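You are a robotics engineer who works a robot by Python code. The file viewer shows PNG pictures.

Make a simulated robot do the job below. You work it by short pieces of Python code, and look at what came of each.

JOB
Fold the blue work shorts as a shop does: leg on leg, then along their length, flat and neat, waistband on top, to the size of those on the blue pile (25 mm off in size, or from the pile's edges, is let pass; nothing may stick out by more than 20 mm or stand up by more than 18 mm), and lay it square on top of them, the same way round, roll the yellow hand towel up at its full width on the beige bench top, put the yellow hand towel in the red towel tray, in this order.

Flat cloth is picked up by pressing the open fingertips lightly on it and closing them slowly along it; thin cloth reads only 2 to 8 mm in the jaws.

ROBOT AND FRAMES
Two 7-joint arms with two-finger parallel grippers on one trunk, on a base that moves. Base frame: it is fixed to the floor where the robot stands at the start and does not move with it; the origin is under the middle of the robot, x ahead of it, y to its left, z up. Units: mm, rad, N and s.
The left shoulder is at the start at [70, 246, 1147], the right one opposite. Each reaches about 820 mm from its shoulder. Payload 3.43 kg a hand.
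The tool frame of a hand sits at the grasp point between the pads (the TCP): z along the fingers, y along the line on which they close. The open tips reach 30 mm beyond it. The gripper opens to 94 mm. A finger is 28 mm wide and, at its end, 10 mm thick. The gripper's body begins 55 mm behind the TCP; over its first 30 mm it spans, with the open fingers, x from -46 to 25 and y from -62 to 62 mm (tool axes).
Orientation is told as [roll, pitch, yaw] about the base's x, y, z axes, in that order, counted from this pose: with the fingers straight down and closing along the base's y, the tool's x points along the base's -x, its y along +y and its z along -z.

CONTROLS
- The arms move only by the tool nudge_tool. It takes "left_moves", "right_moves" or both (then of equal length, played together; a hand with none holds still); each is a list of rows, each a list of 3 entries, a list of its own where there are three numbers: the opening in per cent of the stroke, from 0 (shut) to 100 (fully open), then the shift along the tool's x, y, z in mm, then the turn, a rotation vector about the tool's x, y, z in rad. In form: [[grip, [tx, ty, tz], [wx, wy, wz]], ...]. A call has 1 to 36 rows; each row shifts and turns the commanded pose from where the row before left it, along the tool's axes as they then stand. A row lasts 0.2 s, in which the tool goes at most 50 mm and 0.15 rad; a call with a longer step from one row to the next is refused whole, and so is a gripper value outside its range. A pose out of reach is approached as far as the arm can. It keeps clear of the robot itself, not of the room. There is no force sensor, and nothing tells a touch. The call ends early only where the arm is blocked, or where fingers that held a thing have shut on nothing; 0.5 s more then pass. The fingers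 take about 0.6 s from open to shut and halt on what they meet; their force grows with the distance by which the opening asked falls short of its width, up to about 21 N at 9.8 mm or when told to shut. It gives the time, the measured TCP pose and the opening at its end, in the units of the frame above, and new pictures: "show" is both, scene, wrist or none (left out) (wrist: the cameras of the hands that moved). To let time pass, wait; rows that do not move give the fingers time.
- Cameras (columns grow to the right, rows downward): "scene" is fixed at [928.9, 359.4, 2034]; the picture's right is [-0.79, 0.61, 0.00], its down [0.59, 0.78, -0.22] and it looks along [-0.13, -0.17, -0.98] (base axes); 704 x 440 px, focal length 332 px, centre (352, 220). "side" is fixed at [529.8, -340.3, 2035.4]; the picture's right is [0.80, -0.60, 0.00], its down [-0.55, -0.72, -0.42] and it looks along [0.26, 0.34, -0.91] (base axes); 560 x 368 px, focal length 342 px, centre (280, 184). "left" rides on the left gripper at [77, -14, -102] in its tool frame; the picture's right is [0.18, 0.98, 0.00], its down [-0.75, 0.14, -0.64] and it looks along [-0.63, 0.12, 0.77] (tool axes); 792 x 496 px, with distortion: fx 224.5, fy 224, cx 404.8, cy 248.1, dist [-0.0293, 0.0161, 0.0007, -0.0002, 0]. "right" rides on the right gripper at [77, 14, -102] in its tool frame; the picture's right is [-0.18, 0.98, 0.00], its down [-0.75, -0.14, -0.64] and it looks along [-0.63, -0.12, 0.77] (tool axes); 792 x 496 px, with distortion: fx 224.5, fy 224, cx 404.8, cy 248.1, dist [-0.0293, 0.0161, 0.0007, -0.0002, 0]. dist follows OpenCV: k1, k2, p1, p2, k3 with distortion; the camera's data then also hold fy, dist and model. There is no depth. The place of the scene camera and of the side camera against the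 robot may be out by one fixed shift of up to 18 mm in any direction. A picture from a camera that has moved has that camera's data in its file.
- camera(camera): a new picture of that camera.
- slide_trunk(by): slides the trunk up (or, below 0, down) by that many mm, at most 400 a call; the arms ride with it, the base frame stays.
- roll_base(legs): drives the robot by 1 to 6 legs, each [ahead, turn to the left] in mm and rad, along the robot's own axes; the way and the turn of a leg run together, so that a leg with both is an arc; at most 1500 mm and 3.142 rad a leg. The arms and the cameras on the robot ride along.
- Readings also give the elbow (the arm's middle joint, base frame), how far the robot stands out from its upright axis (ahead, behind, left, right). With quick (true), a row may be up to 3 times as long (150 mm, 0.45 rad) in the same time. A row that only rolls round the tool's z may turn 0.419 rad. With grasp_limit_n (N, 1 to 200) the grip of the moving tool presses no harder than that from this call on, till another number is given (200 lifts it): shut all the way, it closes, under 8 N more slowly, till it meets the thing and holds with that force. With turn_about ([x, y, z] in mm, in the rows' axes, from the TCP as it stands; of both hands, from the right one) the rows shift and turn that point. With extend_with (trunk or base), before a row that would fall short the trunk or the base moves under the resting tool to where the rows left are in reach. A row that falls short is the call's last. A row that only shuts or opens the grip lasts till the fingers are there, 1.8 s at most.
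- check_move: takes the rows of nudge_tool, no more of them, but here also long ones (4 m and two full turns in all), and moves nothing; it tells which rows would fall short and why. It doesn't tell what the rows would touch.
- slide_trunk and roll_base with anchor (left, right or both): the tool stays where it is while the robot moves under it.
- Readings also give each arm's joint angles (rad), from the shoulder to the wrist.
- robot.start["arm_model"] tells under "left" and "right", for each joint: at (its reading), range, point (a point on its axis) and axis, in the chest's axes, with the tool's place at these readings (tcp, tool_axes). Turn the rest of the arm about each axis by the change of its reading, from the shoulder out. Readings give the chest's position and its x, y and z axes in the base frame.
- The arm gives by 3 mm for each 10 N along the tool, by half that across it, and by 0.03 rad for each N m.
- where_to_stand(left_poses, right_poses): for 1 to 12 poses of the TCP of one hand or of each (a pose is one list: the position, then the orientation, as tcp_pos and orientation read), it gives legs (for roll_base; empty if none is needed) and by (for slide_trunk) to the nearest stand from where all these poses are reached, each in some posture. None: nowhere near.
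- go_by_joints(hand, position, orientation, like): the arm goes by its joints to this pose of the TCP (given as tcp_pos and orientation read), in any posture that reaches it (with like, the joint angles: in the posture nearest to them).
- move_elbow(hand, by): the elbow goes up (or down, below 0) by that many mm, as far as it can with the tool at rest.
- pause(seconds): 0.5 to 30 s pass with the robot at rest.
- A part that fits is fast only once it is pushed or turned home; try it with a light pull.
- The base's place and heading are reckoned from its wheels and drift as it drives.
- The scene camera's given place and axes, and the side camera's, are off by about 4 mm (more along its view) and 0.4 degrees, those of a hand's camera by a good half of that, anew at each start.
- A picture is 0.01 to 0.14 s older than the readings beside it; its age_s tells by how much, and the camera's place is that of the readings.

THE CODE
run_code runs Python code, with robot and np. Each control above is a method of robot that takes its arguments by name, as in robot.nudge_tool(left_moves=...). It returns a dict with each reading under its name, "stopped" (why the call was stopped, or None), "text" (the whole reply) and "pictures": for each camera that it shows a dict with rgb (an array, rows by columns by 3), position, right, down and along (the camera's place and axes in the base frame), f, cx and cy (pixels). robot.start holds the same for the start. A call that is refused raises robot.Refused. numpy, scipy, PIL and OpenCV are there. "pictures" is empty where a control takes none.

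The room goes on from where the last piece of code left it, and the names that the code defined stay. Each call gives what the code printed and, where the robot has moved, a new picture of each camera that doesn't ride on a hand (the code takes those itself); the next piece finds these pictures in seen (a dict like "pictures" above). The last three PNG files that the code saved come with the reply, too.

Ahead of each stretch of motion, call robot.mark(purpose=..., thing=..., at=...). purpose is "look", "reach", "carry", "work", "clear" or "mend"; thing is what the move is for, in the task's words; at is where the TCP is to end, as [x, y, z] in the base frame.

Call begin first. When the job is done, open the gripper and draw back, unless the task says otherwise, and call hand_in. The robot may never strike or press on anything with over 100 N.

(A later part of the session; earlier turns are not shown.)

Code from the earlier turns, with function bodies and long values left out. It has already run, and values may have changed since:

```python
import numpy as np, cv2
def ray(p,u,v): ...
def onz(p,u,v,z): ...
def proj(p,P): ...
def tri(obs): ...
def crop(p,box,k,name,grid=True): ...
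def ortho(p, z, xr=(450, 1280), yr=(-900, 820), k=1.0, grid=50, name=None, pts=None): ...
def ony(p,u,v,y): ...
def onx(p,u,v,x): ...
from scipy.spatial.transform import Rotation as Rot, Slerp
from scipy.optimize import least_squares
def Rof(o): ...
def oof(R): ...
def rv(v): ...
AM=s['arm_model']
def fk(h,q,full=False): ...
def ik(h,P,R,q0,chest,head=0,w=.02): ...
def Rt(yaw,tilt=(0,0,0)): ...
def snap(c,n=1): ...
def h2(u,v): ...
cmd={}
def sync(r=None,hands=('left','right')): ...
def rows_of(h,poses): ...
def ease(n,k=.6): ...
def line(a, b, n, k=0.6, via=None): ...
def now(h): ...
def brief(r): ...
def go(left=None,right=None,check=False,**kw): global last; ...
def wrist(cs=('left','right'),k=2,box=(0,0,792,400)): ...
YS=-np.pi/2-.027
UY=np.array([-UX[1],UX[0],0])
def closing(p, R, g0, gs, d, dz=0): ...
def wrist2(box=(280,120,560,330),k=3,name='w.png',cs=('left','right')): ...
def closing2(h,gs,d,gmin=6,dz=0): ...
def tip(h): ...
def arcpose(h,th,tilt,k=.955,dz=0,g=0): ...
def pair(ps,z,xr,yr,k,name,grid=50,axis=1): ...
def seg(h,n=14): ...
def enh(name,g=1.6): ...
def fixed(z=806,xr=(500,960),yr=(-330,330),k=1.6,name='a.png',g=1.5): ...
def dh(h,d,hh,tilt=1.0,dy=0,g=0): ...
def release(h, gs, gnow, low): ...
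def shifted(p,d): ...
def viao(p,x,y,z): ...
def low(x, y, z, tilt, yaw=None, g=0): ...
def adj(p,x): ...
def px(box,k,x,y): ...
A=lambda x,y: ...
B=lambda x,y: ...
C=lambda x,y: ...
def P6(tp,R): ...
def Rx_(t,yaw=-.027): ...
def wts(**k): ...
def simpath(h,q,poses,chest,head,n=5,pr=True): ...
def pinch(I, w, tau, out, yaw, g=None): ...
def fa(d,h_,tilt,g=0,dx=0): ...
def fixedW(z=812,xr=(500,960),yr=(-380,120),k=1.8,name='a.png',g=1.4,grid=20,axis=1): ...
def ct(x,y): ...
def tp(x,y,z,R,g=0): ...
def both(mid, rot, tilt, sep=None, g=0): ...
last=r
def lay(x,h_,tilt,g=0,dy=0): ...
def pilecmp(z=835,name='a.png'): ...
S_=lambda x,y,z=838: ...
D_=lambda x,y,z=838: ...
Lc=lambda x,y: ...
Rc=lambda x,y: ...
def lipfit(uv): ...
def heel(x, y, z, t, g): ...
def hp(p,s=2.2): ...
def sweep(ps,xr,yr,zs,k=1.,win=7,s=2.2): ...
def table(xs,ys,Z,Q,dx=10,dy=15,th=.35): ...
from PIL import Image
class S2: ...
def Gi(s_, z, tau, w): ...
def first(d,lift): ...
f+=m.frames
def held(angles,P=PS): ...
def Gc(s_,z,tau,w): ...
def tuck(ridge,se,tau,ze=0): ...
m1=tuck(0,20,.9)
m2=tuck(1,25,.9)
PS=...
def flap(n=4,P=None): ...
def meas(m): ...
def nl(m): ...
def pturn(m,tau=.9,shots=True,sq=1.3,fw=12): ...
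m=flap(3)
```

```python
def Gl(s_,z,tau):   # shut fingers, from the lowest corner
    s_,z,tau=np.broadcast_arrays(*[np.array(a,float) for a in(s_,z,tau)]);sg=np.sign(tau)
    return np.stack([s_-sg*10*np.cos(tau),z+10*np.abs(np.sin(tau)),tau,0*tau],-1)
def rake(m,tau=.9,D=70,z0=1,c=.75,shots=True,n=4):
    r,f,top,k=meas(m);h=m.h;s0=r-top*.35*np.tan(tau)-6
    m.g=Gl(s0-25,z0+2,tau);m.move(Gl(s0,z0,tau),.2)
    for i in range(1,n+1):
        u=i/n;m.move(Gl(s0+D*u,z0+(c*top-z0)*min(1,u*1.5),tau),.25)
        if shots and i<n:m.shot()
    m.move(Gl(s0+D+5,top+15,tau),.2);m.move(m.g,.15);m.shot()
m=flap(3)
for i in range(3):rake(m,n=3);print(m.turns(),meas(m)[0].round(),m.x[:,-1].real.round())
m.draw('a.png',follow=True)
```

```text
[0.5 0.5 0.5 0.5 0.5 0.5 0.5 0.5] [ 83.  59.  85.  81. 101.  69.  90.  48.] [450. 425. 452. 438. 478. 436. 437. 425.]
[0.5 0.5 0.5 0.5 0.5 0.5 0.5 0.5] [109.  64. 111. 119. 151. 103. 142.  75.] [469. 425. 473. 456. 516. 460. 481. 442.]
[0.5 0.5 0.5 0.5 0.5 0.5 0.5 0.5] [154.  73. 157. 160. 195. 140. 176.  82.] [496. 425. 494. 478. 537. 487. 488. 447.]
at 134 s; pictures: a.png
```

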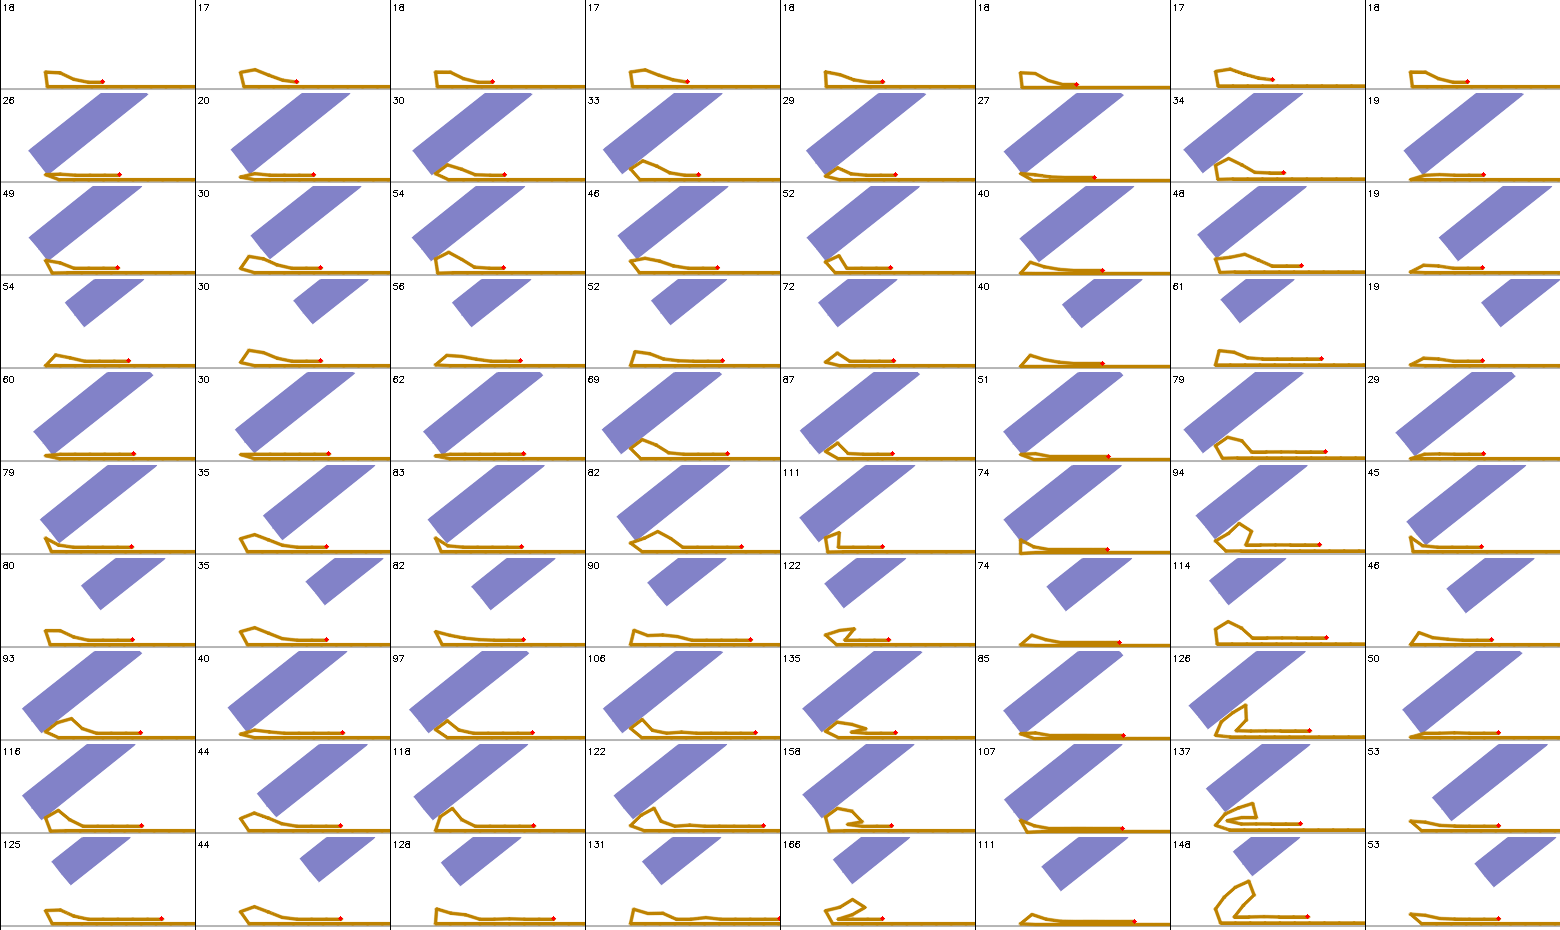

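```python
np.set_printoptions(precision=2,suppress=True,linewidth=160)
for h in('left','right'):
    m_=AM[h];print(h,'at',m_['at'],'\nrange',m_['range']);print(np.array(m_['point']).round());print(np.array(m_['axis']).round(2))
print(robot.start['text'][:1500])
qL=np.array(last['left_joint angles']);qR=np.array(last['right_joint angles'])
YR=YS+np.pi
def RT(h,t): return Rt(YS if h=='left' else YR,-t*UY)
ch=np.array([450,280,1246.]);hd=.3
# families of left-arm postures for the first pinch
rng=np.random.default_rng(0);lo,hi=np.array(AM['left']['range']).T;sol=[]
for i in range(150):
    q,e,er=ik('left',np.array([985,579,830]),RT('left',0),rng.uniform(lo,hi),ch,hd,w=1e-4)
    if e<.5 and er<.005: sol.append(np.r_[q,rv([0,0,hd])@fk('left',q,True)[2][3]+ch])
sol=np.array(sol);print(len(sol));print(sol[np.argsort(sol[:,-1])][::4])
```

```text
left at [2.95816, -0.26983, -0.25447, 2.09876, 0.67928, -1.12609, -0.12706] 
range [[-1.15192, 2.96706], [-0.40143, 2.56563], [-2.56563, 2.56563], [0.03491, 2.51327], [-2.86234, 2.86234], [-2.86234, 2.86234], [-3.00197, 3.00197]]
[[ 70. 177.   0.]
 [ 70. 246.   0.]
 [ 85. 223.  82.]
 [149. 176. 271.]
 [248. 210. 232.]
 [417. 288. 102.]
 [417. 288.  47.]]
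[[ 0.   -1.    0.  ]
 [-0.98  0.    0.18]
 [-0.18  0.27 -0.95]
 [-0.2   0.93  0.3 ]
 [-0.74 -0.34  0.57]
 [ 0.11 -0.86  0.5 ]
 [ 0.   -0.    1.  ]]
right at [2.54102, 0.65764, 1.11911, 2.15461, 1.80729, 1.65422, -2.39215] 
range [[-1.15192, 2.96706], [-0.40143, 2.56563], [-2.56563, 2.56563], [0.03491, 2.51327], [-2.86234, 2.86234], [-2.86234, 2.86234], [-3.00197, 3.00197]]
[[  70. -177.    0.]
 [  70. -246.    0.]
 [ 109. -299.   57.]
 [ 219. -402.  195.]
 [ 275. -306.  195.]
 [ 346.  -94.  152.]
 [ 346.  -94.   97.]]
[[ 0.   -1.    0.  ]
 [ 0.83  0.   -0.56]
 [ 0.45 -0.61  0.65]
 [-0.59  0.35  0.73]
 [ 0.31  0.93 -0.19]
 [-0.59  0.63 -0.5 ]
 [ 0.    0.   -1.  ]]
time_s: 0.0
left_tcp_pos: [417.2, 288.2, 1058.9]
left_orientation: [0.0, 0.0, 0.0]
left_width: 94.1
left_joint angles: [2.958, -0.271, -0.255, 2.1, 0.679, -1.126, -0.127]
left_elbow: [150.0, 176.0, 1418.0]
right_tcp_pos: [346.5, -94.2, 1109.0]
right_orientation: [0.0, -0.002, -0.002]
right_width: 94.1
right_joint angles: [2.541, 0.658, 1.119, 2.154, 1.806, 1.655, -2.393]
right_elbow: [219.0, -402.0, 1342.0]
trunk travel left (down, up): [-727.0, 113.0]
robot x, y, heading: [4.2, 1.0, 0.001]
stands out: [470.0, 270.0, 350.0, 480.0]
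chest position: [0.1, -0.0, 1146.9]
chest axes: [[1.0, 0.0, -0.0001], [0.0, 1.0, 0.0], [0.0001, 0.0, 1.0]]
105
[[   0.76    0.06    2.55    0.9    -0.17    1.88    1.05  651.75  602.08 1053.26]
 [   0.88    0.19    2.21    0.9    -1.83   -1.77   -0.82  658.45  633.98 1075.45]
 [   0.94    0.22    2.07    0.9    -1.73   -1.71   -0.81  662.59  644.21 1087.29]
 [   0.96    0.24    2.01    0.9     0.43    1.68    1.32  664.46  647.62 1092.32]
 [   1.      0.25    1.92    0.9    -1.62   -1.64   -0.8   667.44  652.53 1100.48]
 [   1.06    0.27    1.8     0.9    -1.54   -1.59   -0.8   671.82  657.68 1111.93]
 [   1.16    0.28    1.59    0.9     0.88    1.49    1.47  679.59  662.67 1131.37]
 [   1.2     0.28    1.5     0.9     0.97    1.44    1.5   683.3   663.58 1140.44]
 [   1.26    0.27    1.38    0.9    -1.26   -1.38   -0.83  688.17  663.54 1152.18]
 [   1.3     0.26    1.28    0.9     1.21    1.33    1.54  692.53  662.12 1162.24]
 [   1.33    0.25    1.22    0.9     1.27    1.31    1.55  694.84  660.96 1167.54]
 [   1.34    0.25    1.19    0.9    -1.12   -1.29   -0.86  696.09  660.26 1170.5 ]
 [   1.37    0.24    1.14    0.9     1.36    1.26    1.56  698.43  658.52 1175.67]
 [   1.4     0.22    1.07    0.9    -1.02   -1.23   -0.89  701.42  655.95 1182.43]
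 [   1.42    0.21    1.02    0.9    -0.97   -1.2    -0.91  703.66  653.6  1187.34]
 [   1.47    0.18    0.9     0.9     1.64    1.15    1.57  708.48  647.37 1197.61]
 [   1.47    0.17    0.88    0.9    -0.85   -1.14   -0.95  709.3   646.2  1199.43]
 [   1.49    0.16    0.84    0.9     1.73    1.12    1.57  711.15  643.22 1203.2 ]
 [   1.53    0.11    0.72    0.9     1.88    1.06    1.55  715.85  634.45 1212.78]
 [   1.58    0.05    0.57    0.9     2.08    1.      1.52  721.3   621.39 1223.35]
 [   1.61    0.      0.45    0.9     2.25    0.96    1.47  725.1   609.75 1230.21]
 [   1.63   -0.05    0.35    0.9    -0.25   -0.93   -1.22  727.96  598.86 1235.08]
 [   1.63   -0.39   -0.32    0.9     0.74   -0.93   -1.64  734.36  519.2  1235.25]
 [   1.65   -0.34   -0.21    0.9     0.57   -0.9    -1.58  734.93  531.79 1239.01]
 [   1.66   -0.16    0.14    0.9     2.72    0.89    1.31  732.56  573.67 1241.21]
 [   1.66   -0.25   -0.05    0.9     0.33   -0.89   -1.49  734.63  550.97 1241.93]
 [   1.66   -0.2     0.06    0.9     2.85    0.89    1.26  733.71  563.57 1242.06]]
at 134 s; pictures: none, as the robot has not moved
```

```python
def elb(h,q,ch,hd): return rv([0,0,hd])@fk(h,q,True)[2][3]+ch
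def ikq3(h,P,R,q0,ch,hd,q3):
    Rc=rv([0,0,hd]);P=Rc.T@(np.array(P)-ch);R=Rc.T@R;lo,hi=np.array(AM[h]['range']).T
    def f(q):
        p,r=fk(h,q);return np.r_[(p-P)/100,Rot.from_matrix(r.T@R).as_rotvec(),q[2]-q3,.001*(q-q0)]
    r=least_squares(f,np.clip(q0,lo+.011,hi-.011),bounds=(lo+.01,hi-.01));return r.x,np.linalg.norm(r.fun[:7])
ch0=np.array(last['chest position']);hd0=-.0705;q=qL.copy();QS={}
for q3 in(.6,.45,.3,.15,0):
    q,e=ikq3('left',cmd['left'][0],cmd['left'][1],q,ch0,hd0,q3);QS[q3]=q;print(q3,q,round(e,3),'elbow in chest frame',fk('left',q,True)[2][3],'z',elb('left',q,ch0,hd0)[2].round())
ch=np.array([450,280,1246.]);hd=.3
for h,y,q in(('left',579,QS[.3]),('right',409,qR)):
    P=[([985,y,850],RT(h,0)),([985,y,802],RT(h,0)),([950,y,815],RT(h,.5)),([930,y,812],RT(h,.9)),([900,y,850],RT(h,.9)),([930,y,802],RT(h,0)),([880,y,815],RT(h,.9)),([850,y,802],RT(h,0)),([790,y,815],RT(h,.9)),([760,y,802],RT(h,0)),([700,y,815],RT(h,.9))]
    simpath(h,q,P,ch,hd)
```

```text
0.6 [ 2.1   0.69  0.6   2.18 -1.69 -0.96  0.23] 0.0 elbow in chest frame [283.84 418.09  97.25] z 1344.0
0.45 [ 2.23  0.51  0.45  2.18 -1.7  -0.76  0.26] 0.0 elbow in chest frame [291.12 377.4  136.46] z 1384.0
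0.3 [ 2.34  0.25  0.3   2.18 -1.72 -0.48  0.33] 0.0 elbow in chest frame [293.2  310.18 175.52] z 1423.0
0.15 [ 2.42 -0.11  0.15  2.18 -2.09 -0.12  0.75] 0.0 elbow in chest frame [281.9  210.37 196.27] z 1443.0
0 [ 2.44 -0.39  0.03  2.18 -1.3   0.22 -0.04] 0.039 elbow in chest frame [264.39 134.94 185.81] z 1433.0
    left [985 579 850] [ 1.64  0.2   0.8   1.05 -0.75 -1.14 -0.92] err 0.1 elbow [ 709.13  656.04 1245.31]
    left [985 579 802] [ 1.51  0.15  0.8   0.91 -0.77 -1.1  -0.98] err 0.0 elbow [ 712.61  641.42 1208.09]
    left [950 579 815] [ 1.68  0.48  0.7   1.65 -2.13 -0.58 -0.01] err 0.1 elbow [ 664.42  725.94 1252.  ]
    left [930 579 812] [ 0.14  0.65  2.41  1.8  -2.85 -0.78 -0.72] err 1.1 elbow [ 450.81  704.82 1009.11]
    left [900 579 850] [ 0.02  0.71  2.52  2.01 -2.82 -0.89 -0.71] err 0.1 elbow [ 419.28  712.89 1016.3 ]
    left [930 579 802] [ 0.62  0.28  2.43  1.28 -1.9  -1.99 -0.69] err 0.0 elbow [ 601.32  647.57 1028.12]
    left [880 579 815] [-0.08  0.69  2.56  1.96 -2.85 -0.79 -0.79] err 3.4 elbow [ 399.82  701.3  1010.65]
    left [850 579 802] [ 0.38  0.45  2.48  1.66 -1.85 -2.09 -0.54] err 0.0 elbow [ 528.75  675.34 1005.03]
    left [790 579 815] [-0.26  0.98  2.56  2.19 -2.85 -0.78 -0.6 ] err 17.0 elbow [ 355.34  750.09 1070.  ]
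    left [760 579 802] [ 0.21  0.72  2.42  2.   -1.81 -1.99 -0.43] err 0.0 elbow [ 458.04  725.91 1026.  ]
    left [700 579 815] [-0.43  1.25  2.56  2.37 -2.85 -0.85 -0.38] err 37.7 elbow [ 343.81  787.57 1139.43]
    right [985 409 850] [ 0.79  0.08  2.28  1.18 -0.09  2.08  1.93] err 0.0 elbow [ 799.75  129.34 1055.32]
    right [985 409 802] [ 0.73  0.03  2.31  1.05 -0.09  1.93  1.95] err 0.0 elbow [ 785.26  140.03 1044.12]
    right [950 409 815] [ 0.54  0.17  2.07  1.53 -0.54  1.87  2.32] err 0.0 elbow [ 750.35   89.57 1004.79]
    right [930 409 812] [ 0.47  0.19  1.85  1.55 -0.98  1.85  2.59] err 0.0 elbow [729.73  81.77 991.64]
    right [900 409 850] [ 0.48  0.2   1.82  1.71 -1.08  2.06  2.45] err 0.0 elbow [731.93  77.91 992.64]
    right [930 409 802] [ 0.59  0.07  2.31  1.3  -0.22  2.05  1.98] err 0.0 elbow [ 758.57  120.34 1015.7 ]
    right [880 409 815] [ 0.38  0.17  1.82  1.64 -1.13  1.97  2.53] err 0.0 elbow [705.86  79.   979.72]
    right [850 409 802] [ 0.44  0.11  2.23  1.56 -0.34  2.17  2.07] err 0.0 elbow [725.91  98.5  991.19]
    right [790 409 815] [ 0.33  0.13  1.65  1.7  -1.35  2.24  2.48] err 0.0 elbow [683.91  84.98 971.54]
    right [760 409 802] [ 0.28  0.11  2.13  1.76 -0.52  2.27  2.14] err 0.0 elbow [682.86  86.14 971.27]
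    right [700 409 815] [ 0.2   0.05  1.53  1.69 -1.63  2.46  2.39] err 0.0 elbow [640.1   97.27 961.33]
at 134 s; pictures: none, as the robot has not moved
```

```python
def cyc(h,q,xs,y,ch,hd,t1=.9):
    out=[]
    for x in xs:
        for tp_,t in(([x,y,802],-.1),([x-25,y,825],.45),([x-50,y,812],t1),([x-80,y,840],t1)):
            p,R=fk(h,q);Rc=rv([0,0,hd]);cur=(Rc@p+ch,Rc@R,0);R=RT(h,t);worst=0
            for P,Q,_ in line(cur,(np.array(tp_)-30*R[:,2],R,0),3,k=0):
                q,e,er=ik(h,P,Q,q,ch,hd)
            out.append(np.r_[tp_[0],t,q,e+100*er,elb(h,q,ch,hd)])
    return np.array(out),q
qd=np.array([.76,.06,2.5,.9,-.17,1.88,1.05])
for b,xs in(((450,270,.25,1200),(985,930,870)),((320,237,.25,1200),(850,780)),((200,206,.25,1200),(720,650))):
    ch=np.array([b[0],b[1],b[3]],float);print(b)
    o,qd2=cyc('left',qd,xs,579,ch,b[2]);print(o[::2])
    o,_=cyc('right',np.array([.96,.5,1.6,1.2,.33,1.7,2]),xs,409,ch,b[2]);print(o[::2])
```

```text
(450, 270, 0.25, 1200)
[[ 985.     -0.1     0.85    0.18    2.48    0.96   -0.14    2.14    0.97    0.01  673.34  615.34 1027.37]
 [ 935.      0.9     0.07    0.72    2.56    1.95   -0.07    0.89    1.94    0.04  452.22  708.67  973.58]
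 [ 930.     -0.1     0.88    0.5     2.11    1.33    0.32    2.03    1.28    0.06  636.35  691.23 1041.48]
 [ 880.      0.9    -0.08    0.89    2.56    2.12   -0.17    0.86    2.14    0.05  413.54  735.83 1003.13]
 [ 870.     -0.1     0.77    0.68    2.1     1.62    0.34    2.04    1.4     0.06  591.11  726.6  1037.57]
 [ 820.      0.9    -0.25    1.09    2.56    2.27   -0.36    0.82    2.43    0.06  383.5   764.26 1049.91]]
[[ 985.     -0.1     1.09    0.04    1.85    0.91    0.55    1.82    2.09    0.03  827.17  129.45 1072.1 ]
 [ 935.      0.9     1.07    0.13    1.32    1.59   -0.46    1.99    2.89    0.02  824.91  100.9  1054.16]
 [ 930.     -0.1     0.98    0.13    1.88    1.2     0.43    1.92    2.22    0.05  820.43  100.49 1046.71]
 [ 880.      0.9     1.06    0.09    1.25    1.68   -0.55    2.18    2.87    0.02  819.3   113.44 1049.89]
 [ 870.     -0.1     0.88    0.17    1.89    1.44    0.31    2.01    2.32    0.03  806.84   83.57 1022.95]
 [ 820.      0.9     1.07   -0.01    1.16    1.74   -0.62    2.38    2.88    0.02  811.79  139.1  1051.31]]
(320, 237, 0.25, 1200)
[[ 850.     -0.1     0.85    0.23    2.5     0.97   -0.12    2.13    0.92    0.01  536.9   598.06 1028.25]
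 [ 800.      0.9     0.08    0.83    2.56    1.94    0.03    0.81    1.99    0.04  316.4   699.97  995.76]
 [ 780.     -0.1     0.88    0.62    2.07    1.41    0.41    1.98    1.3     0.06  485.37  686.22 1051.04]
 [ 730.      0.9    -0.11    1.07    2.56    2.14   -0.15    0.74    2.33    0.06  273.48  733.7  1045.46]]
[[ 850.     -0.1     1.11   -0.1     1.86    0.73    0.55    1.79    2.08    0.06  685.37  135.66 1080.8 ]
 [ 800.      0.9     1.09    0.01    1.3     1.47   -0.4     1.97    2.91    0.01  687.6   101.82 1058.15]
 [ 780.     -0.1     0.99    0.03    1.86    1.14    0.42    1.91    2.26    0.04  683.62   95.29 1048.05]
 [ 730.      0.9     1.09   -0.06    1.21    1.58   -0.48    2.19    2.92    0.02  679.76  120.28 1057.57]]
(200, 206, 0.25, 1200)
[[ 720.     -0.1     0.83    0.3     2.51    1.     -0.1     2.14    0.88    0.01  406.34  584.16 1026.99]
 [ 670.      0.9     0.07    0.95    2.56    1.94    0.11    0.71    2.05    0.05  187.47  689.96 1020.22]
 [ 650.     -0.1     0.89    0.71    2.05    1.43    0.48    1.93    1.28    0.06  352.11  672.42 1061.16]
 [ 600.      0.9    -0.13    1.21    2.56    2.13   -0.14    0.63    2.48    0.09  150.8   720.94 1079.65]]
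[[ 720.     -0.1     1.14   -0.26    1.87    0.52    0.56    1.75    2.06    0.14  546.99  144.49 1093.09]
 [ 670.      0.9     1.1    -0.1     1.28    1.35   -0.34    1.95    2.93    0.01  556.02  103.06 1062.43]
 [ 650.     -0.1     1.01   -0.08    1.85    1.02    0.43    1.88    2.28    0.05  554.87   95.43 1054.41]
 [ 600.      0.9     1.1    -0.18    1.2     1.45   -0.41    2.16    2.94    0.01  545.96  120.5  1062.28]]
at 134 s; pictures: none, as the robot has not moved
```

```python
PS=[dict(h=h,Lb=Lb,pl=pl,ty=ty,mb=mb,mc=mc,mf=mf) for h,Lb,pl,ty,mb,mc,mf in
 [(3,11,0,1,.4,.6,1),(3,14,.5,.3,.6,.4,.6),(3,16,.7,.2,.4,.6,1),(3,20,.85,.15,.4,.6,1),(3,16,1,.5,.4,.9,1),(2,16,.9,.3,.7,.5,1),(4,18,.8,.2,.5,.9,1.2),(3,20,1,.3,.3,.5,.8)]]
def Go(s_,z,tau,w):   # from the trailing (outer) finger's pad tip
    s_,z,tau,w=np.broadcast_arrays(*[np.array(a,float) for a in(s_,z,tau,w)])
    return np.stack([s_+w/2*np.cos(tau),z-w/2*np.sin(tau),tau,w],-1)
def topple(m,t1=.7,c1=.75,shots=True,over=.75):
    r,f,top,k=meas(m);h=m.h;W=f-r;s=f+1;w=W+12;n=nl(m)
    zi=lambda t:h-.8+10*np.sin(np.maximum(t,0))
    t0=-np.arcsin(h/w);m.g=Gi(s,top+8,t0,w);m.move(Gi(s,zi(t0),t0,w),.15)
    w=W*.85;t0=-np.arcsin(h/w);m.move(Gi(s,zi(t0),t0,w),.25)
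    if shots:m.shot()
    w=W*c1;m.move(Gi(s,zi(t1*.5),t1*.5,w),.25);w=W*c1*.8;m.move(Gi(s,zi(t1),t1,w),.25)
    if shots:m.shot()
    o=s-w*np.cos(t1);zo=zi(t1)+w*np.sin(t1)
    m.move(Go(o+W*.5,zo,t1*.5,w+10),.3)
    if shots:m.shot()
    m.move(Go(s+W*over,np.maximum(n*h*1.3,.5*zo),0,w+20),.4)
    if shots:m.shot()
    m.move(Go(s+W*over,60,0,w+20),.2);m.move(m.g,.15);m.shot()
m=flap(2)
for i in range(2):topple(m);print(m.turns(),meas(m)[0].round(),m.x[:,-1].real.round())
m.draw('a.png',follow=True)
```

```text
[0.5  0.56 0.55 1.   1.01 1.   1.   1.  ] [38. 38. 39. 66. 69. 67. 65. 68.] [425. 425. 425. 425. 424. 424. 423. 425.]
[0.5  0.54 0.52 1.04 1.   0.99 1.   1.21] [38. 37. 39. 94. 74. 72. 73. 88.] [425. 424. 425. 428. 423. 424. 425. 424.]
at 134 s; pictures: a.png
```

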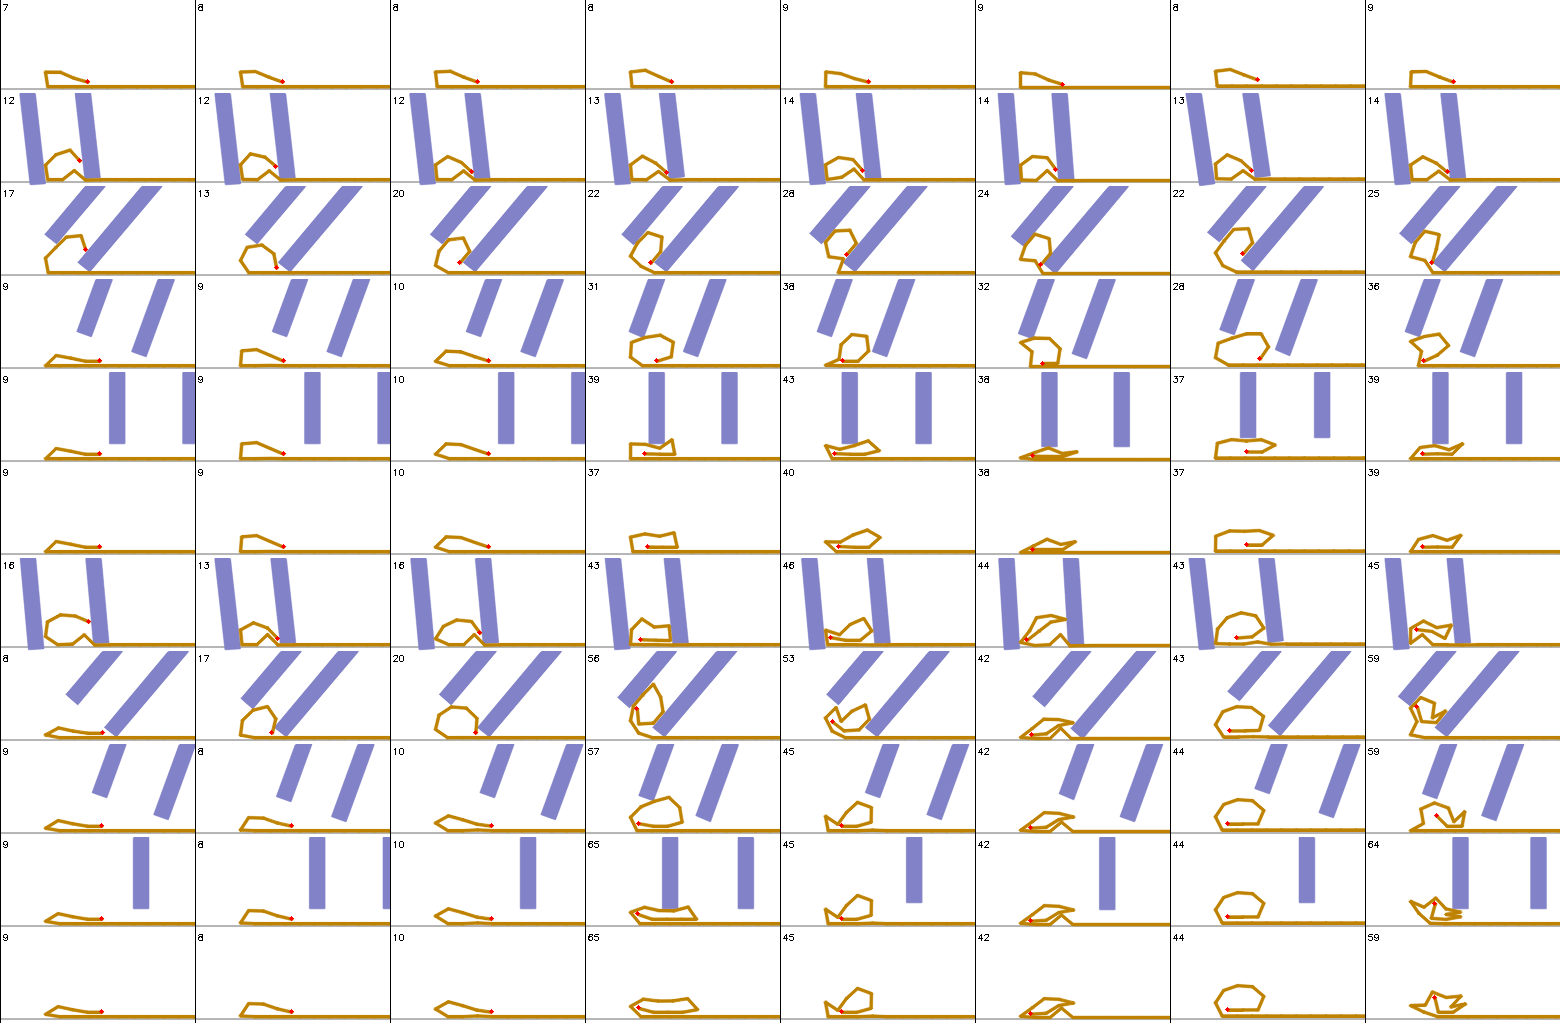

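```python
def spiral(turn=1.5,r0=8,P=None):
    m=S2(P or PS)
    for b in range(m.B):
        a=[];th=0
        while th<turn*2*np.pi:
            a.append(th);r=r0+(m.h[b]+1.2)*th/2/np.pi;th+=2*np.arcsin(m.ds/2/r)
        A=np.zeros(m.N-1);A[:len(a)]=np.array(a)-th;x=np.r_[0,np.cumsum(np.exp(1j*A))*m.ds];m.x[b]=x-x[-1]+425+1j*m.h[b]/2
    m.move(m.g,.8);m.shot();return m
def stroke(m,tau=.0,c=.7,D=60,shots=True,a0=.45):
    r,f,top,k=meas(m);W=f-r;s0=r+W*.5-a0*W
    G=lambda s,z:Gl(s,z,tau) if tau else Gc(s-5,z,0,0*s)
    m.g=G(s0,top+20);m.move(G(s0,top*c*.8),.25)
    for i in range(1,4):
        m.move(G(s0+D*i/3,top*c),.3)
        if shots and i<3:m.shot()
    m.move(G(s0+D+3,top+15),.2);m.move(m.g,.15);m.shot()
m=spiral();print(m.turns())
for i in range(3):stroke(m,D=50);print(m.turns(),meas(m)[0].round(),m.x[:,-1].real.round())
m.draw('a.png',follow=True)
m=spiral()
for i in range(3):stroke(m,tau=.9,a0=.9,D=65);print(m.turns(),meas(m)[0].round(),m.x[:,-1].real.round())
m.draw('b.png',follow=True)
```

```text
[1.   1.43 1.45 1.39 1.44 1.63 1.46 1.38]
[1.   1.49 1.51 1.55 1.56 1.52 1.54 1.6 ] [ 63.  88.  88.  93.  88.  88. 111.  99.] [425. 425. 425. 425. 425. 425. 425. 425.]
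[1.   1.49 1.5  1.51 1.54 1.51 1.51 1.61] [ 89. 104. 107. 112. 118. 109. 127. 121.] [427. 425. 425. 427. 446. 425. 425. 425.]
[1.   1.51 1.5  1.51 1.54 1.5  1.51 1.61] [ 89. 123. 150. 160. 146. 109. 137. 134.] [427. 425. 465. 474. 464. 425. 425. 427.]
[1.   1.51 1.58 1.61 1.58 1.58 1.57 1.63] [ 78.  91. 107. 108.  88. 109. 114. 116.] [425. 425. 425. 425. 425. 425. 425. 443.]
[1.   1.58 1.55 1.53 1.56 1.55 1.55 1.65] [ 88. 114. 129. 130. 109. 110. 122. 138.] [425. 425. 425. 425. 428. 425. 425. 444.]
[1.   1.54 1.5  1.5  1.55 1.54 1.53 1.64] [ 97. 128. 151. 153. 153. 112. 124. 146.] [425. 425. 425. 427. 471. 425. 425. 444.]
at 134 s; pictures: a.png, b.png
```

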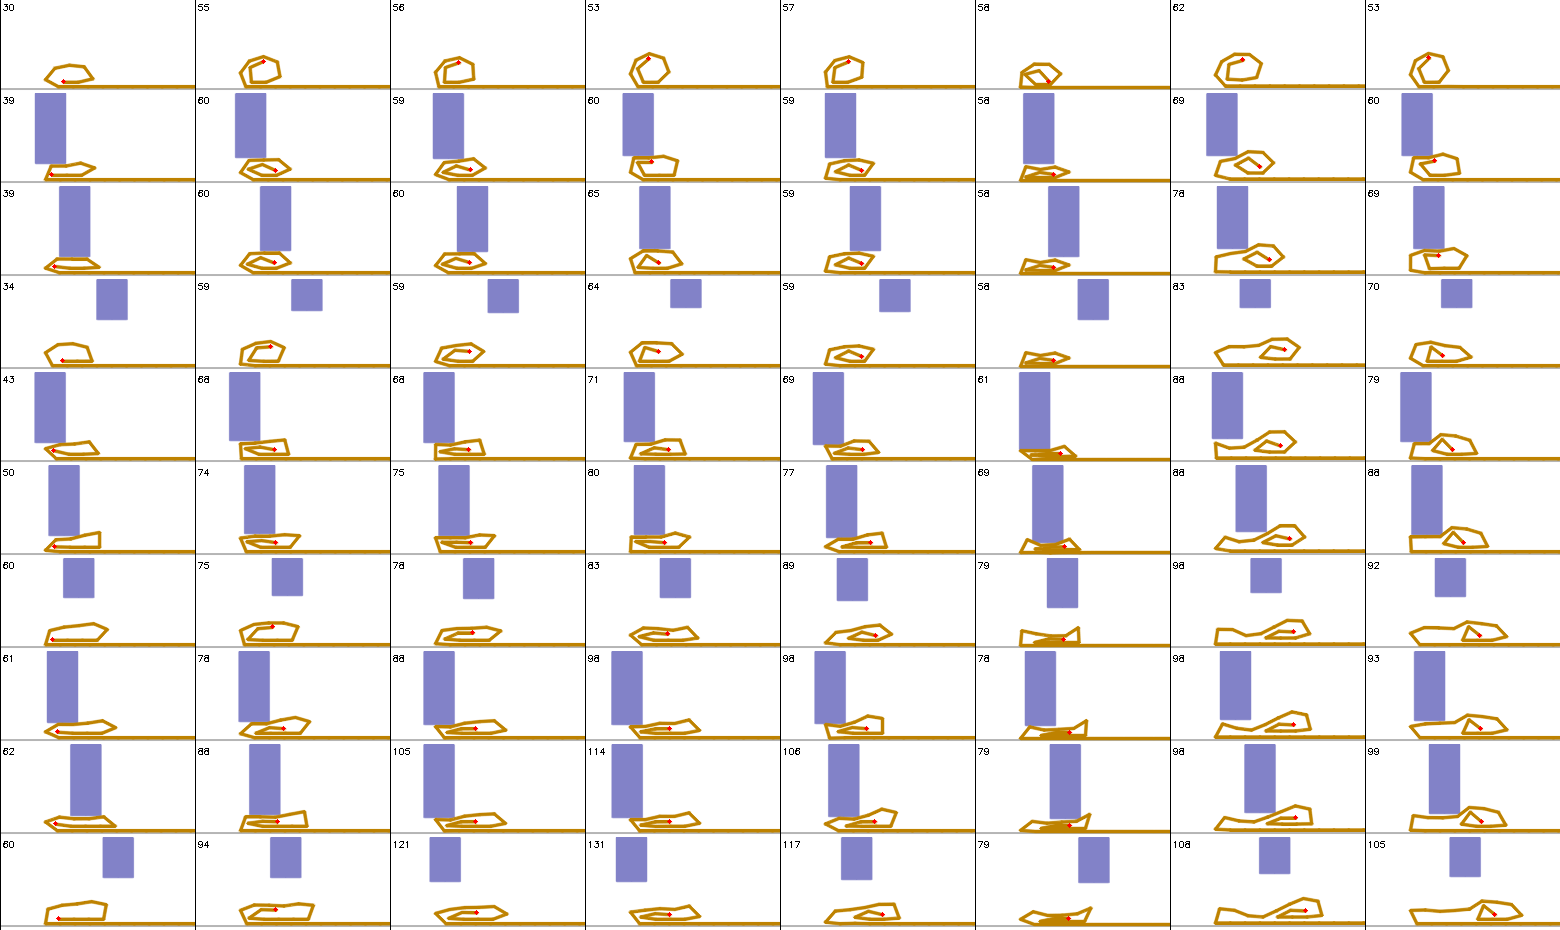

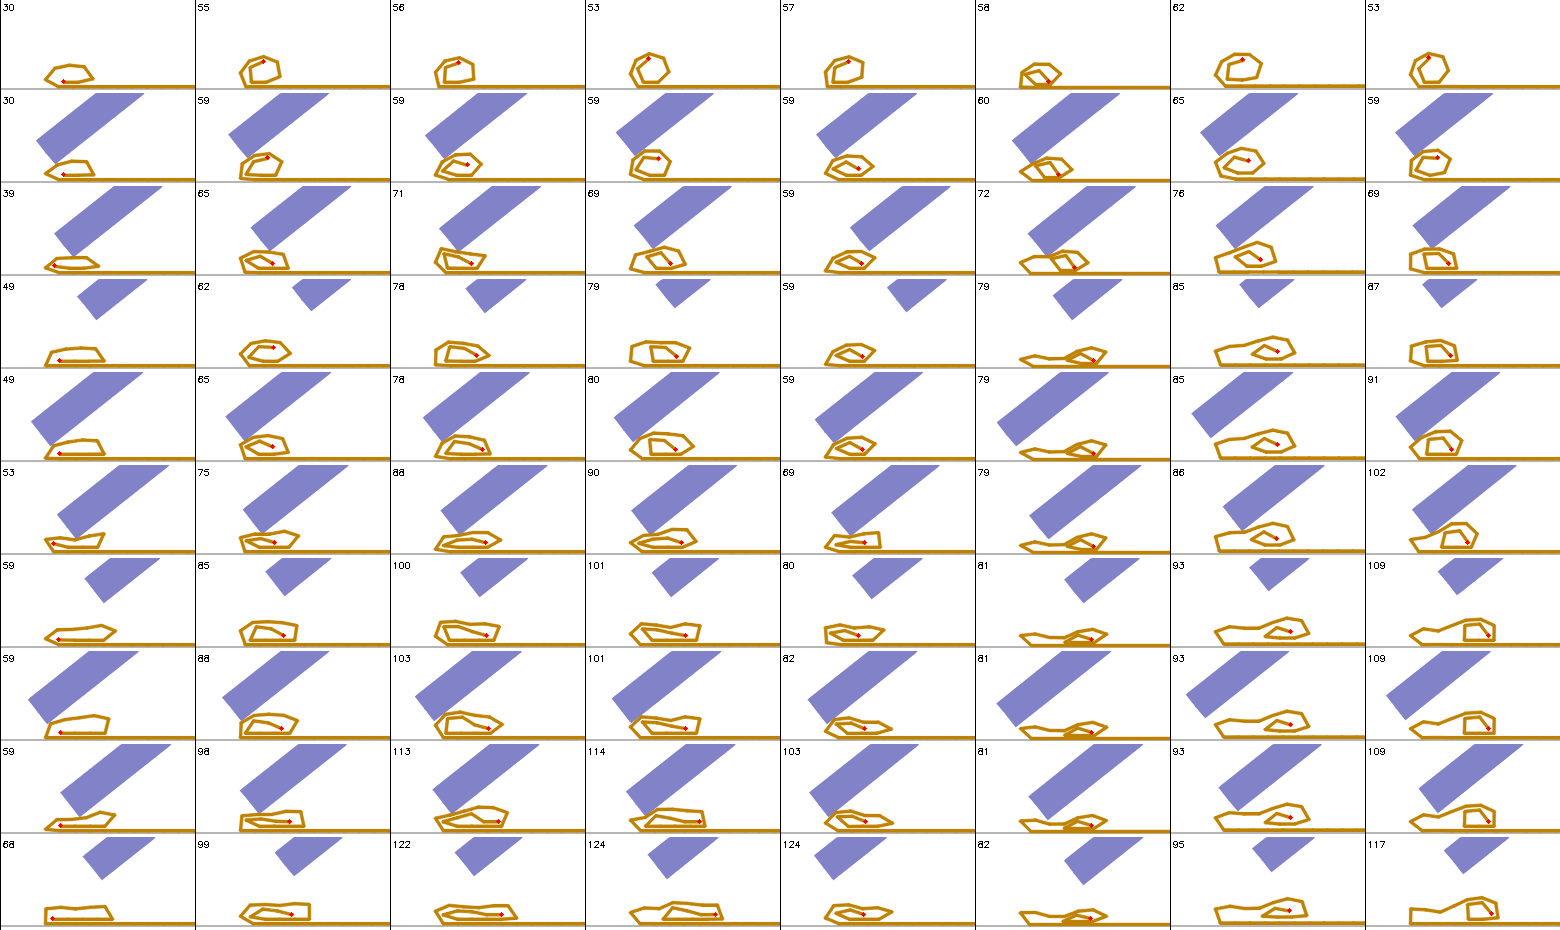

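```python
def layers(m):
    # length in the bundle / its height when stood up -> squeeze width
    return np.ceil(np.abs(m.turns())*2-.3)+1
def flip(m,tn=-.4,tau=.6,shots=True,sq=1.15,fw=.25,op=22,sw=.8):
    r,f,top,k=meas(m);h=m.h;W=f-r;n=layers(m);wn=n*h*sq+2
    w=(W+8)/np.cos(tn);zo=10*np.sin(-tn)
    tt=np.maximum(tn,-np.arcsin(np.minimum(1,(h+top*.3)/w)))
    m.g=Go(r-8,top+10,tt,W+14);m.move(Go(r-6,10*np.sin(-tt),tt,W+12),.2)
    s=f+5
    for u in(.33,.66,1):
        w=(W+12)*(1-u)+wn*u;t=np.maximum(tn,-np.arcsin(np.minimum(1,(h+top*.3)/w)));m.move(Go(s-w*np.cos(t)-3*u,10*np.sin(-t),t,w),.2)
    if shots:m.shot()
    s=s-3
    m.move(Gi(s+W*fw*.5,h+8,0*s+tau*.3,wn),.25);m.move(Gi(s+W*fw,h+10*np.sin(tau)+3,tau,wn),.25)
    if shots:m.shot()
    o=s+W*fw-wn*np.cos(tau);zo=h+10*np.sin(tau)+3+wn*np.sin(tau)
    m.move(Gi(s+W*fw+op,h+10*np.sin(tau*.7)+1,tau*.7,wn+op*.8),.25)
    if shots:m.shot()
    z=np.maximum(wn*1.1+h+2,12)
    m.move(Go(o+W*sw+8,z+3,tau*.3,wn+op*1.5),.4)
    if shots:m.shot()
    m.move(Go(o+W*sw+8,70,0,wn+op*1.5),.2);m.move(m.g,.15);m.shot()
m=flap(2)
for i in range(2):flip(m);print(m.turns(),meas(m)[0].round(),m.x[:,-1].real.round())
m.draw('a.png',follow=True);m.frames=[]
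for i in range(2):flip(m);print(m.turns(),meas(m)[0].round(),m.x[:,-1].real.round())
m.draw('b.png',follow=True)
```

```text
[0.5  0.5  0.5  1.   0.5  0.5  1.   0.48] [92. 79. 90. 79. 95. 64. 75. 93.] [469. 445. 467. 446. 481. 448. 445. 474.]
[0.5  0.5  0.5  1.41 0.49 0.5  1.59 0.45] [161. 147. 162. 109. 135. 102. 110. 159.] [528. 494. 529. 461. 522. 469. 457. 526.]
[0.5  0.5  0.5  1.65 0.24 0.49 1.64 0.47] [242. 243. 248. 131. 157. 169. 125. 246.] [600. 560. 605. 468. 543. 526. 461. 599.]
[0.5  0.5  0.5  1.92 0.5  0.53 1.73 0.96] [335. 379. 336. 152. 178. 202. 136. 303.] [682. 657. 683. 470. 545. 545. 462. 622.]
at 134 s; pictures: a.png, b.png
```

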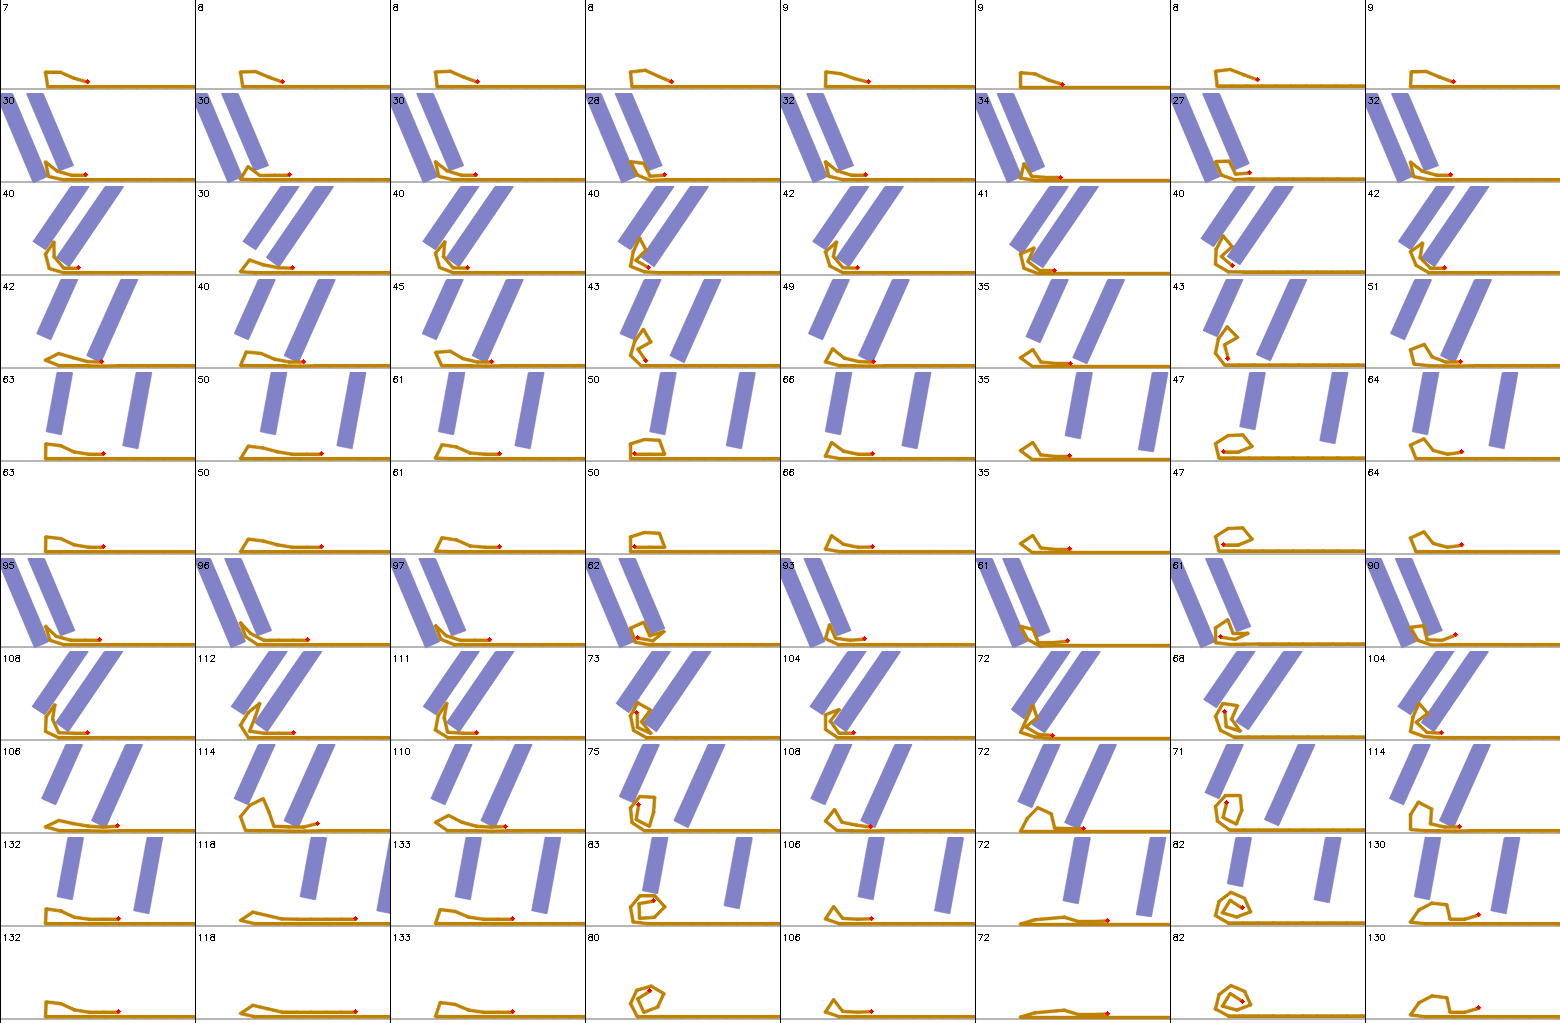

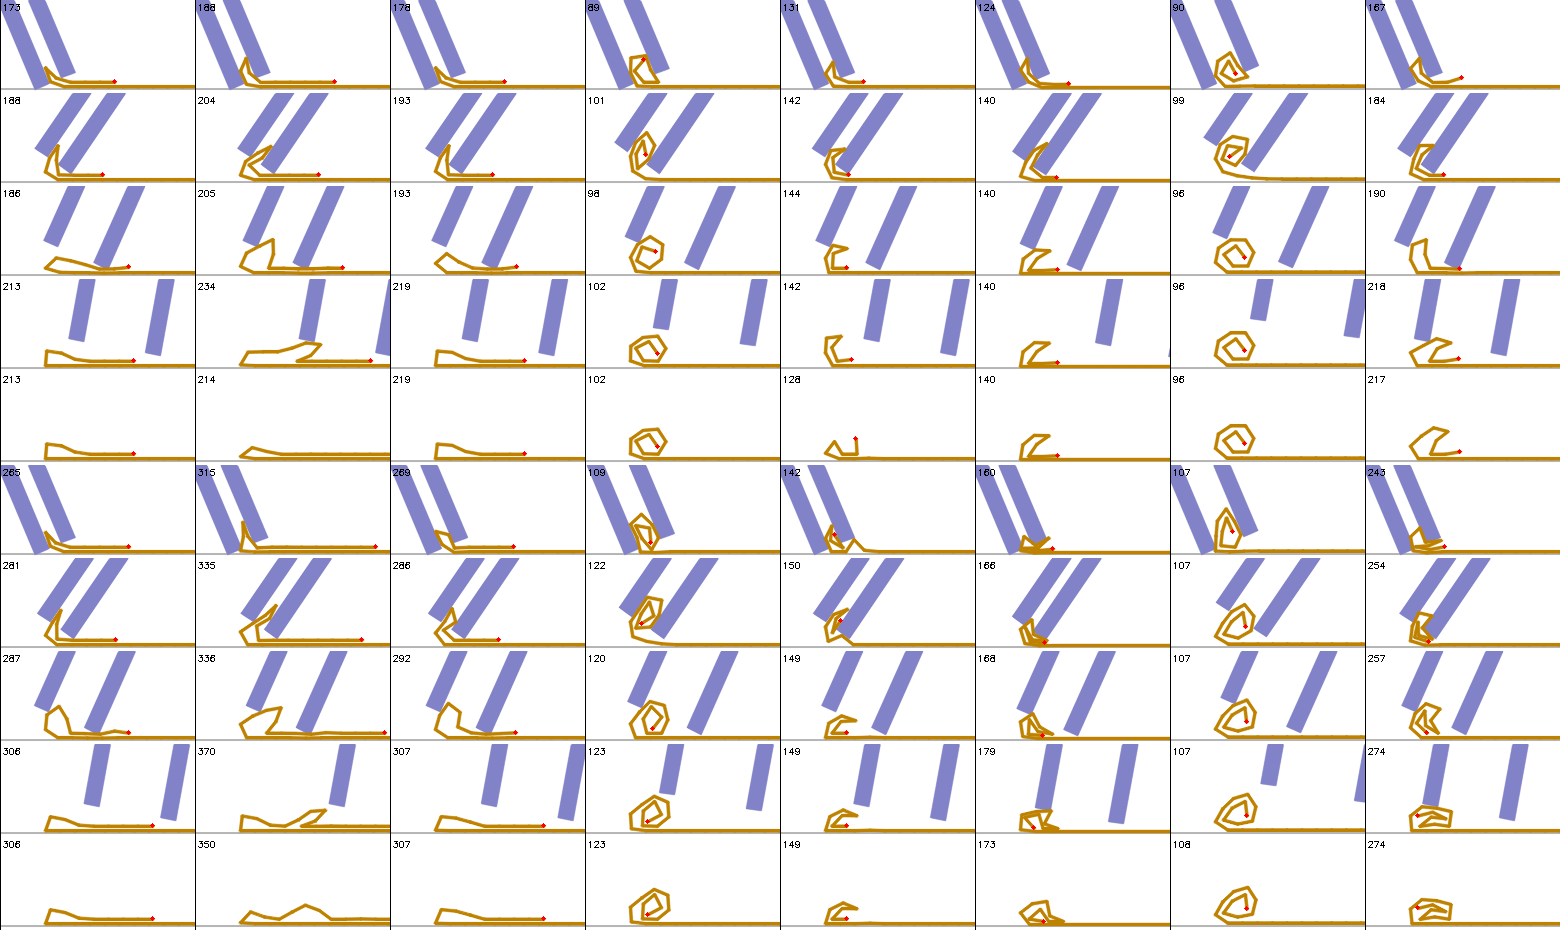

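```python
sp=robot.start['pictures'];print(list(sp))
ims=[np.clip(255*(sp[c]['rgb']/255.)**.6,0,255).astype(np.uint8) for c in('left','right') if c in sp]
if ims: Image.fromarray(np.hstack(ims)).save('a.png')
def P6(p): return [float(v) for v in np.r_[p[0],oof(p[1])]]
print(wts(left_poses=[P6(tp(990,574,802,RT('left',-.08))),P6(tp(900,574,820,RT('left',.7)))],right_poses=[P6(tp(990,414,802,RT('right',-.08))),P6(tp(900,414,820,RT('right',.7)))]))
ch=np.array([485,175,1146.]);hd=.42
o,_=cyc('left',np.array([1.6,.1,.5,.9,-.5,-1.,-1.1]),(990,930,870,800),574,ch,hd,.7);print(o[::2])
o,_=cyc('right',qR,(990,930,870,800),414,ch,hd,.7);print(o[::2])
```

```text
['scene', 'right', 'left', 'side']
legs: [[0.0, 1.19], [807.8, 0.0], [0.0, -1.19]] by: 0.0
[[ 990.     -0.1     1.72    0.09    0.62    0.83   -0.35   -1.37   -1.2     0.02  709.38  555.79 1165.44]
 [ 940.      0.7     2.19   -0.      0.02    1.89   -0.8     0.5    -1.42    0.04  679.69  529.91 1290.71]
 [ 930.     -0.1     1.97    0.11    0.36    1.27   -0.25   -1.06   -1.3     0.08  692.1   561.47 1233.36]
 [ 880.      0.7     2.26    0.15    0.01    2.09   -0.71    0.59   -1.73    0.02  650.58  565.72 1304.15]
 [ 870.     -0.1     2.14    0.11    0.23    1.58   -0.22   -0.84   -1.39    0.07  675.13  555.84 1276.74]
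 [ 820.      0.7     2.31    0.28   -0.05    2.27   -0.73    0.7    -1.93    0.02  621.91  594.1  1310.87]
 [ 800.     -0.1     2.28    0.11    0.13    1.87   -0.25   -0.63   -1.48    0.06  654.1   551.83 1310.93]
 [ 750.      0.7     2.36    0.42   -0.2     2.44   -0.85    0.82   -2.11    0.03  584.86  624.86 1311.91]]
[[990.    -0.1    0.96  -0.06   2.29   0.97  -0.04   2.18   1.99   0.04 857.38 116.28 996.44]
 [940.     0.7    0.88   0.04   1.77   1.53  -0.65   2.28   2.44   0.01 850.32  86.38 965.47]
 [930.    -0.1    0.84  -0.03   2.25   1.23  -0.12   2.31   2.07   0.02 844.28  99.85 967.4 ]
 [880.     0.7    0.9   -0.     1.66   1.6   -0.72   2.46   2.46   0.01 845.36  99.71 968.5 ]
 [870.    -0.1    0.75  -0.03   2.19   1.42  -0.21   2.4    2.14   0.02 827.28  92.48 946.08]
 [820.     0.7    0.94  -0.09   1.53   1.64  -0.77   2.63   2.49   0.01 838.02 122.37 977.67]
 [800.    -0.1    0.66  -0.05   2.11   1.57  -0.3    2.48   2.23   0.02 805.48  91.14 927.93]
 [750.     0.7    1.01  -0.23   1.39   1.63  -0.76   2.81   2.55   0.01 821.03 158.29 994.85]]
at 134 s; pictures: scene, side, a.png
```

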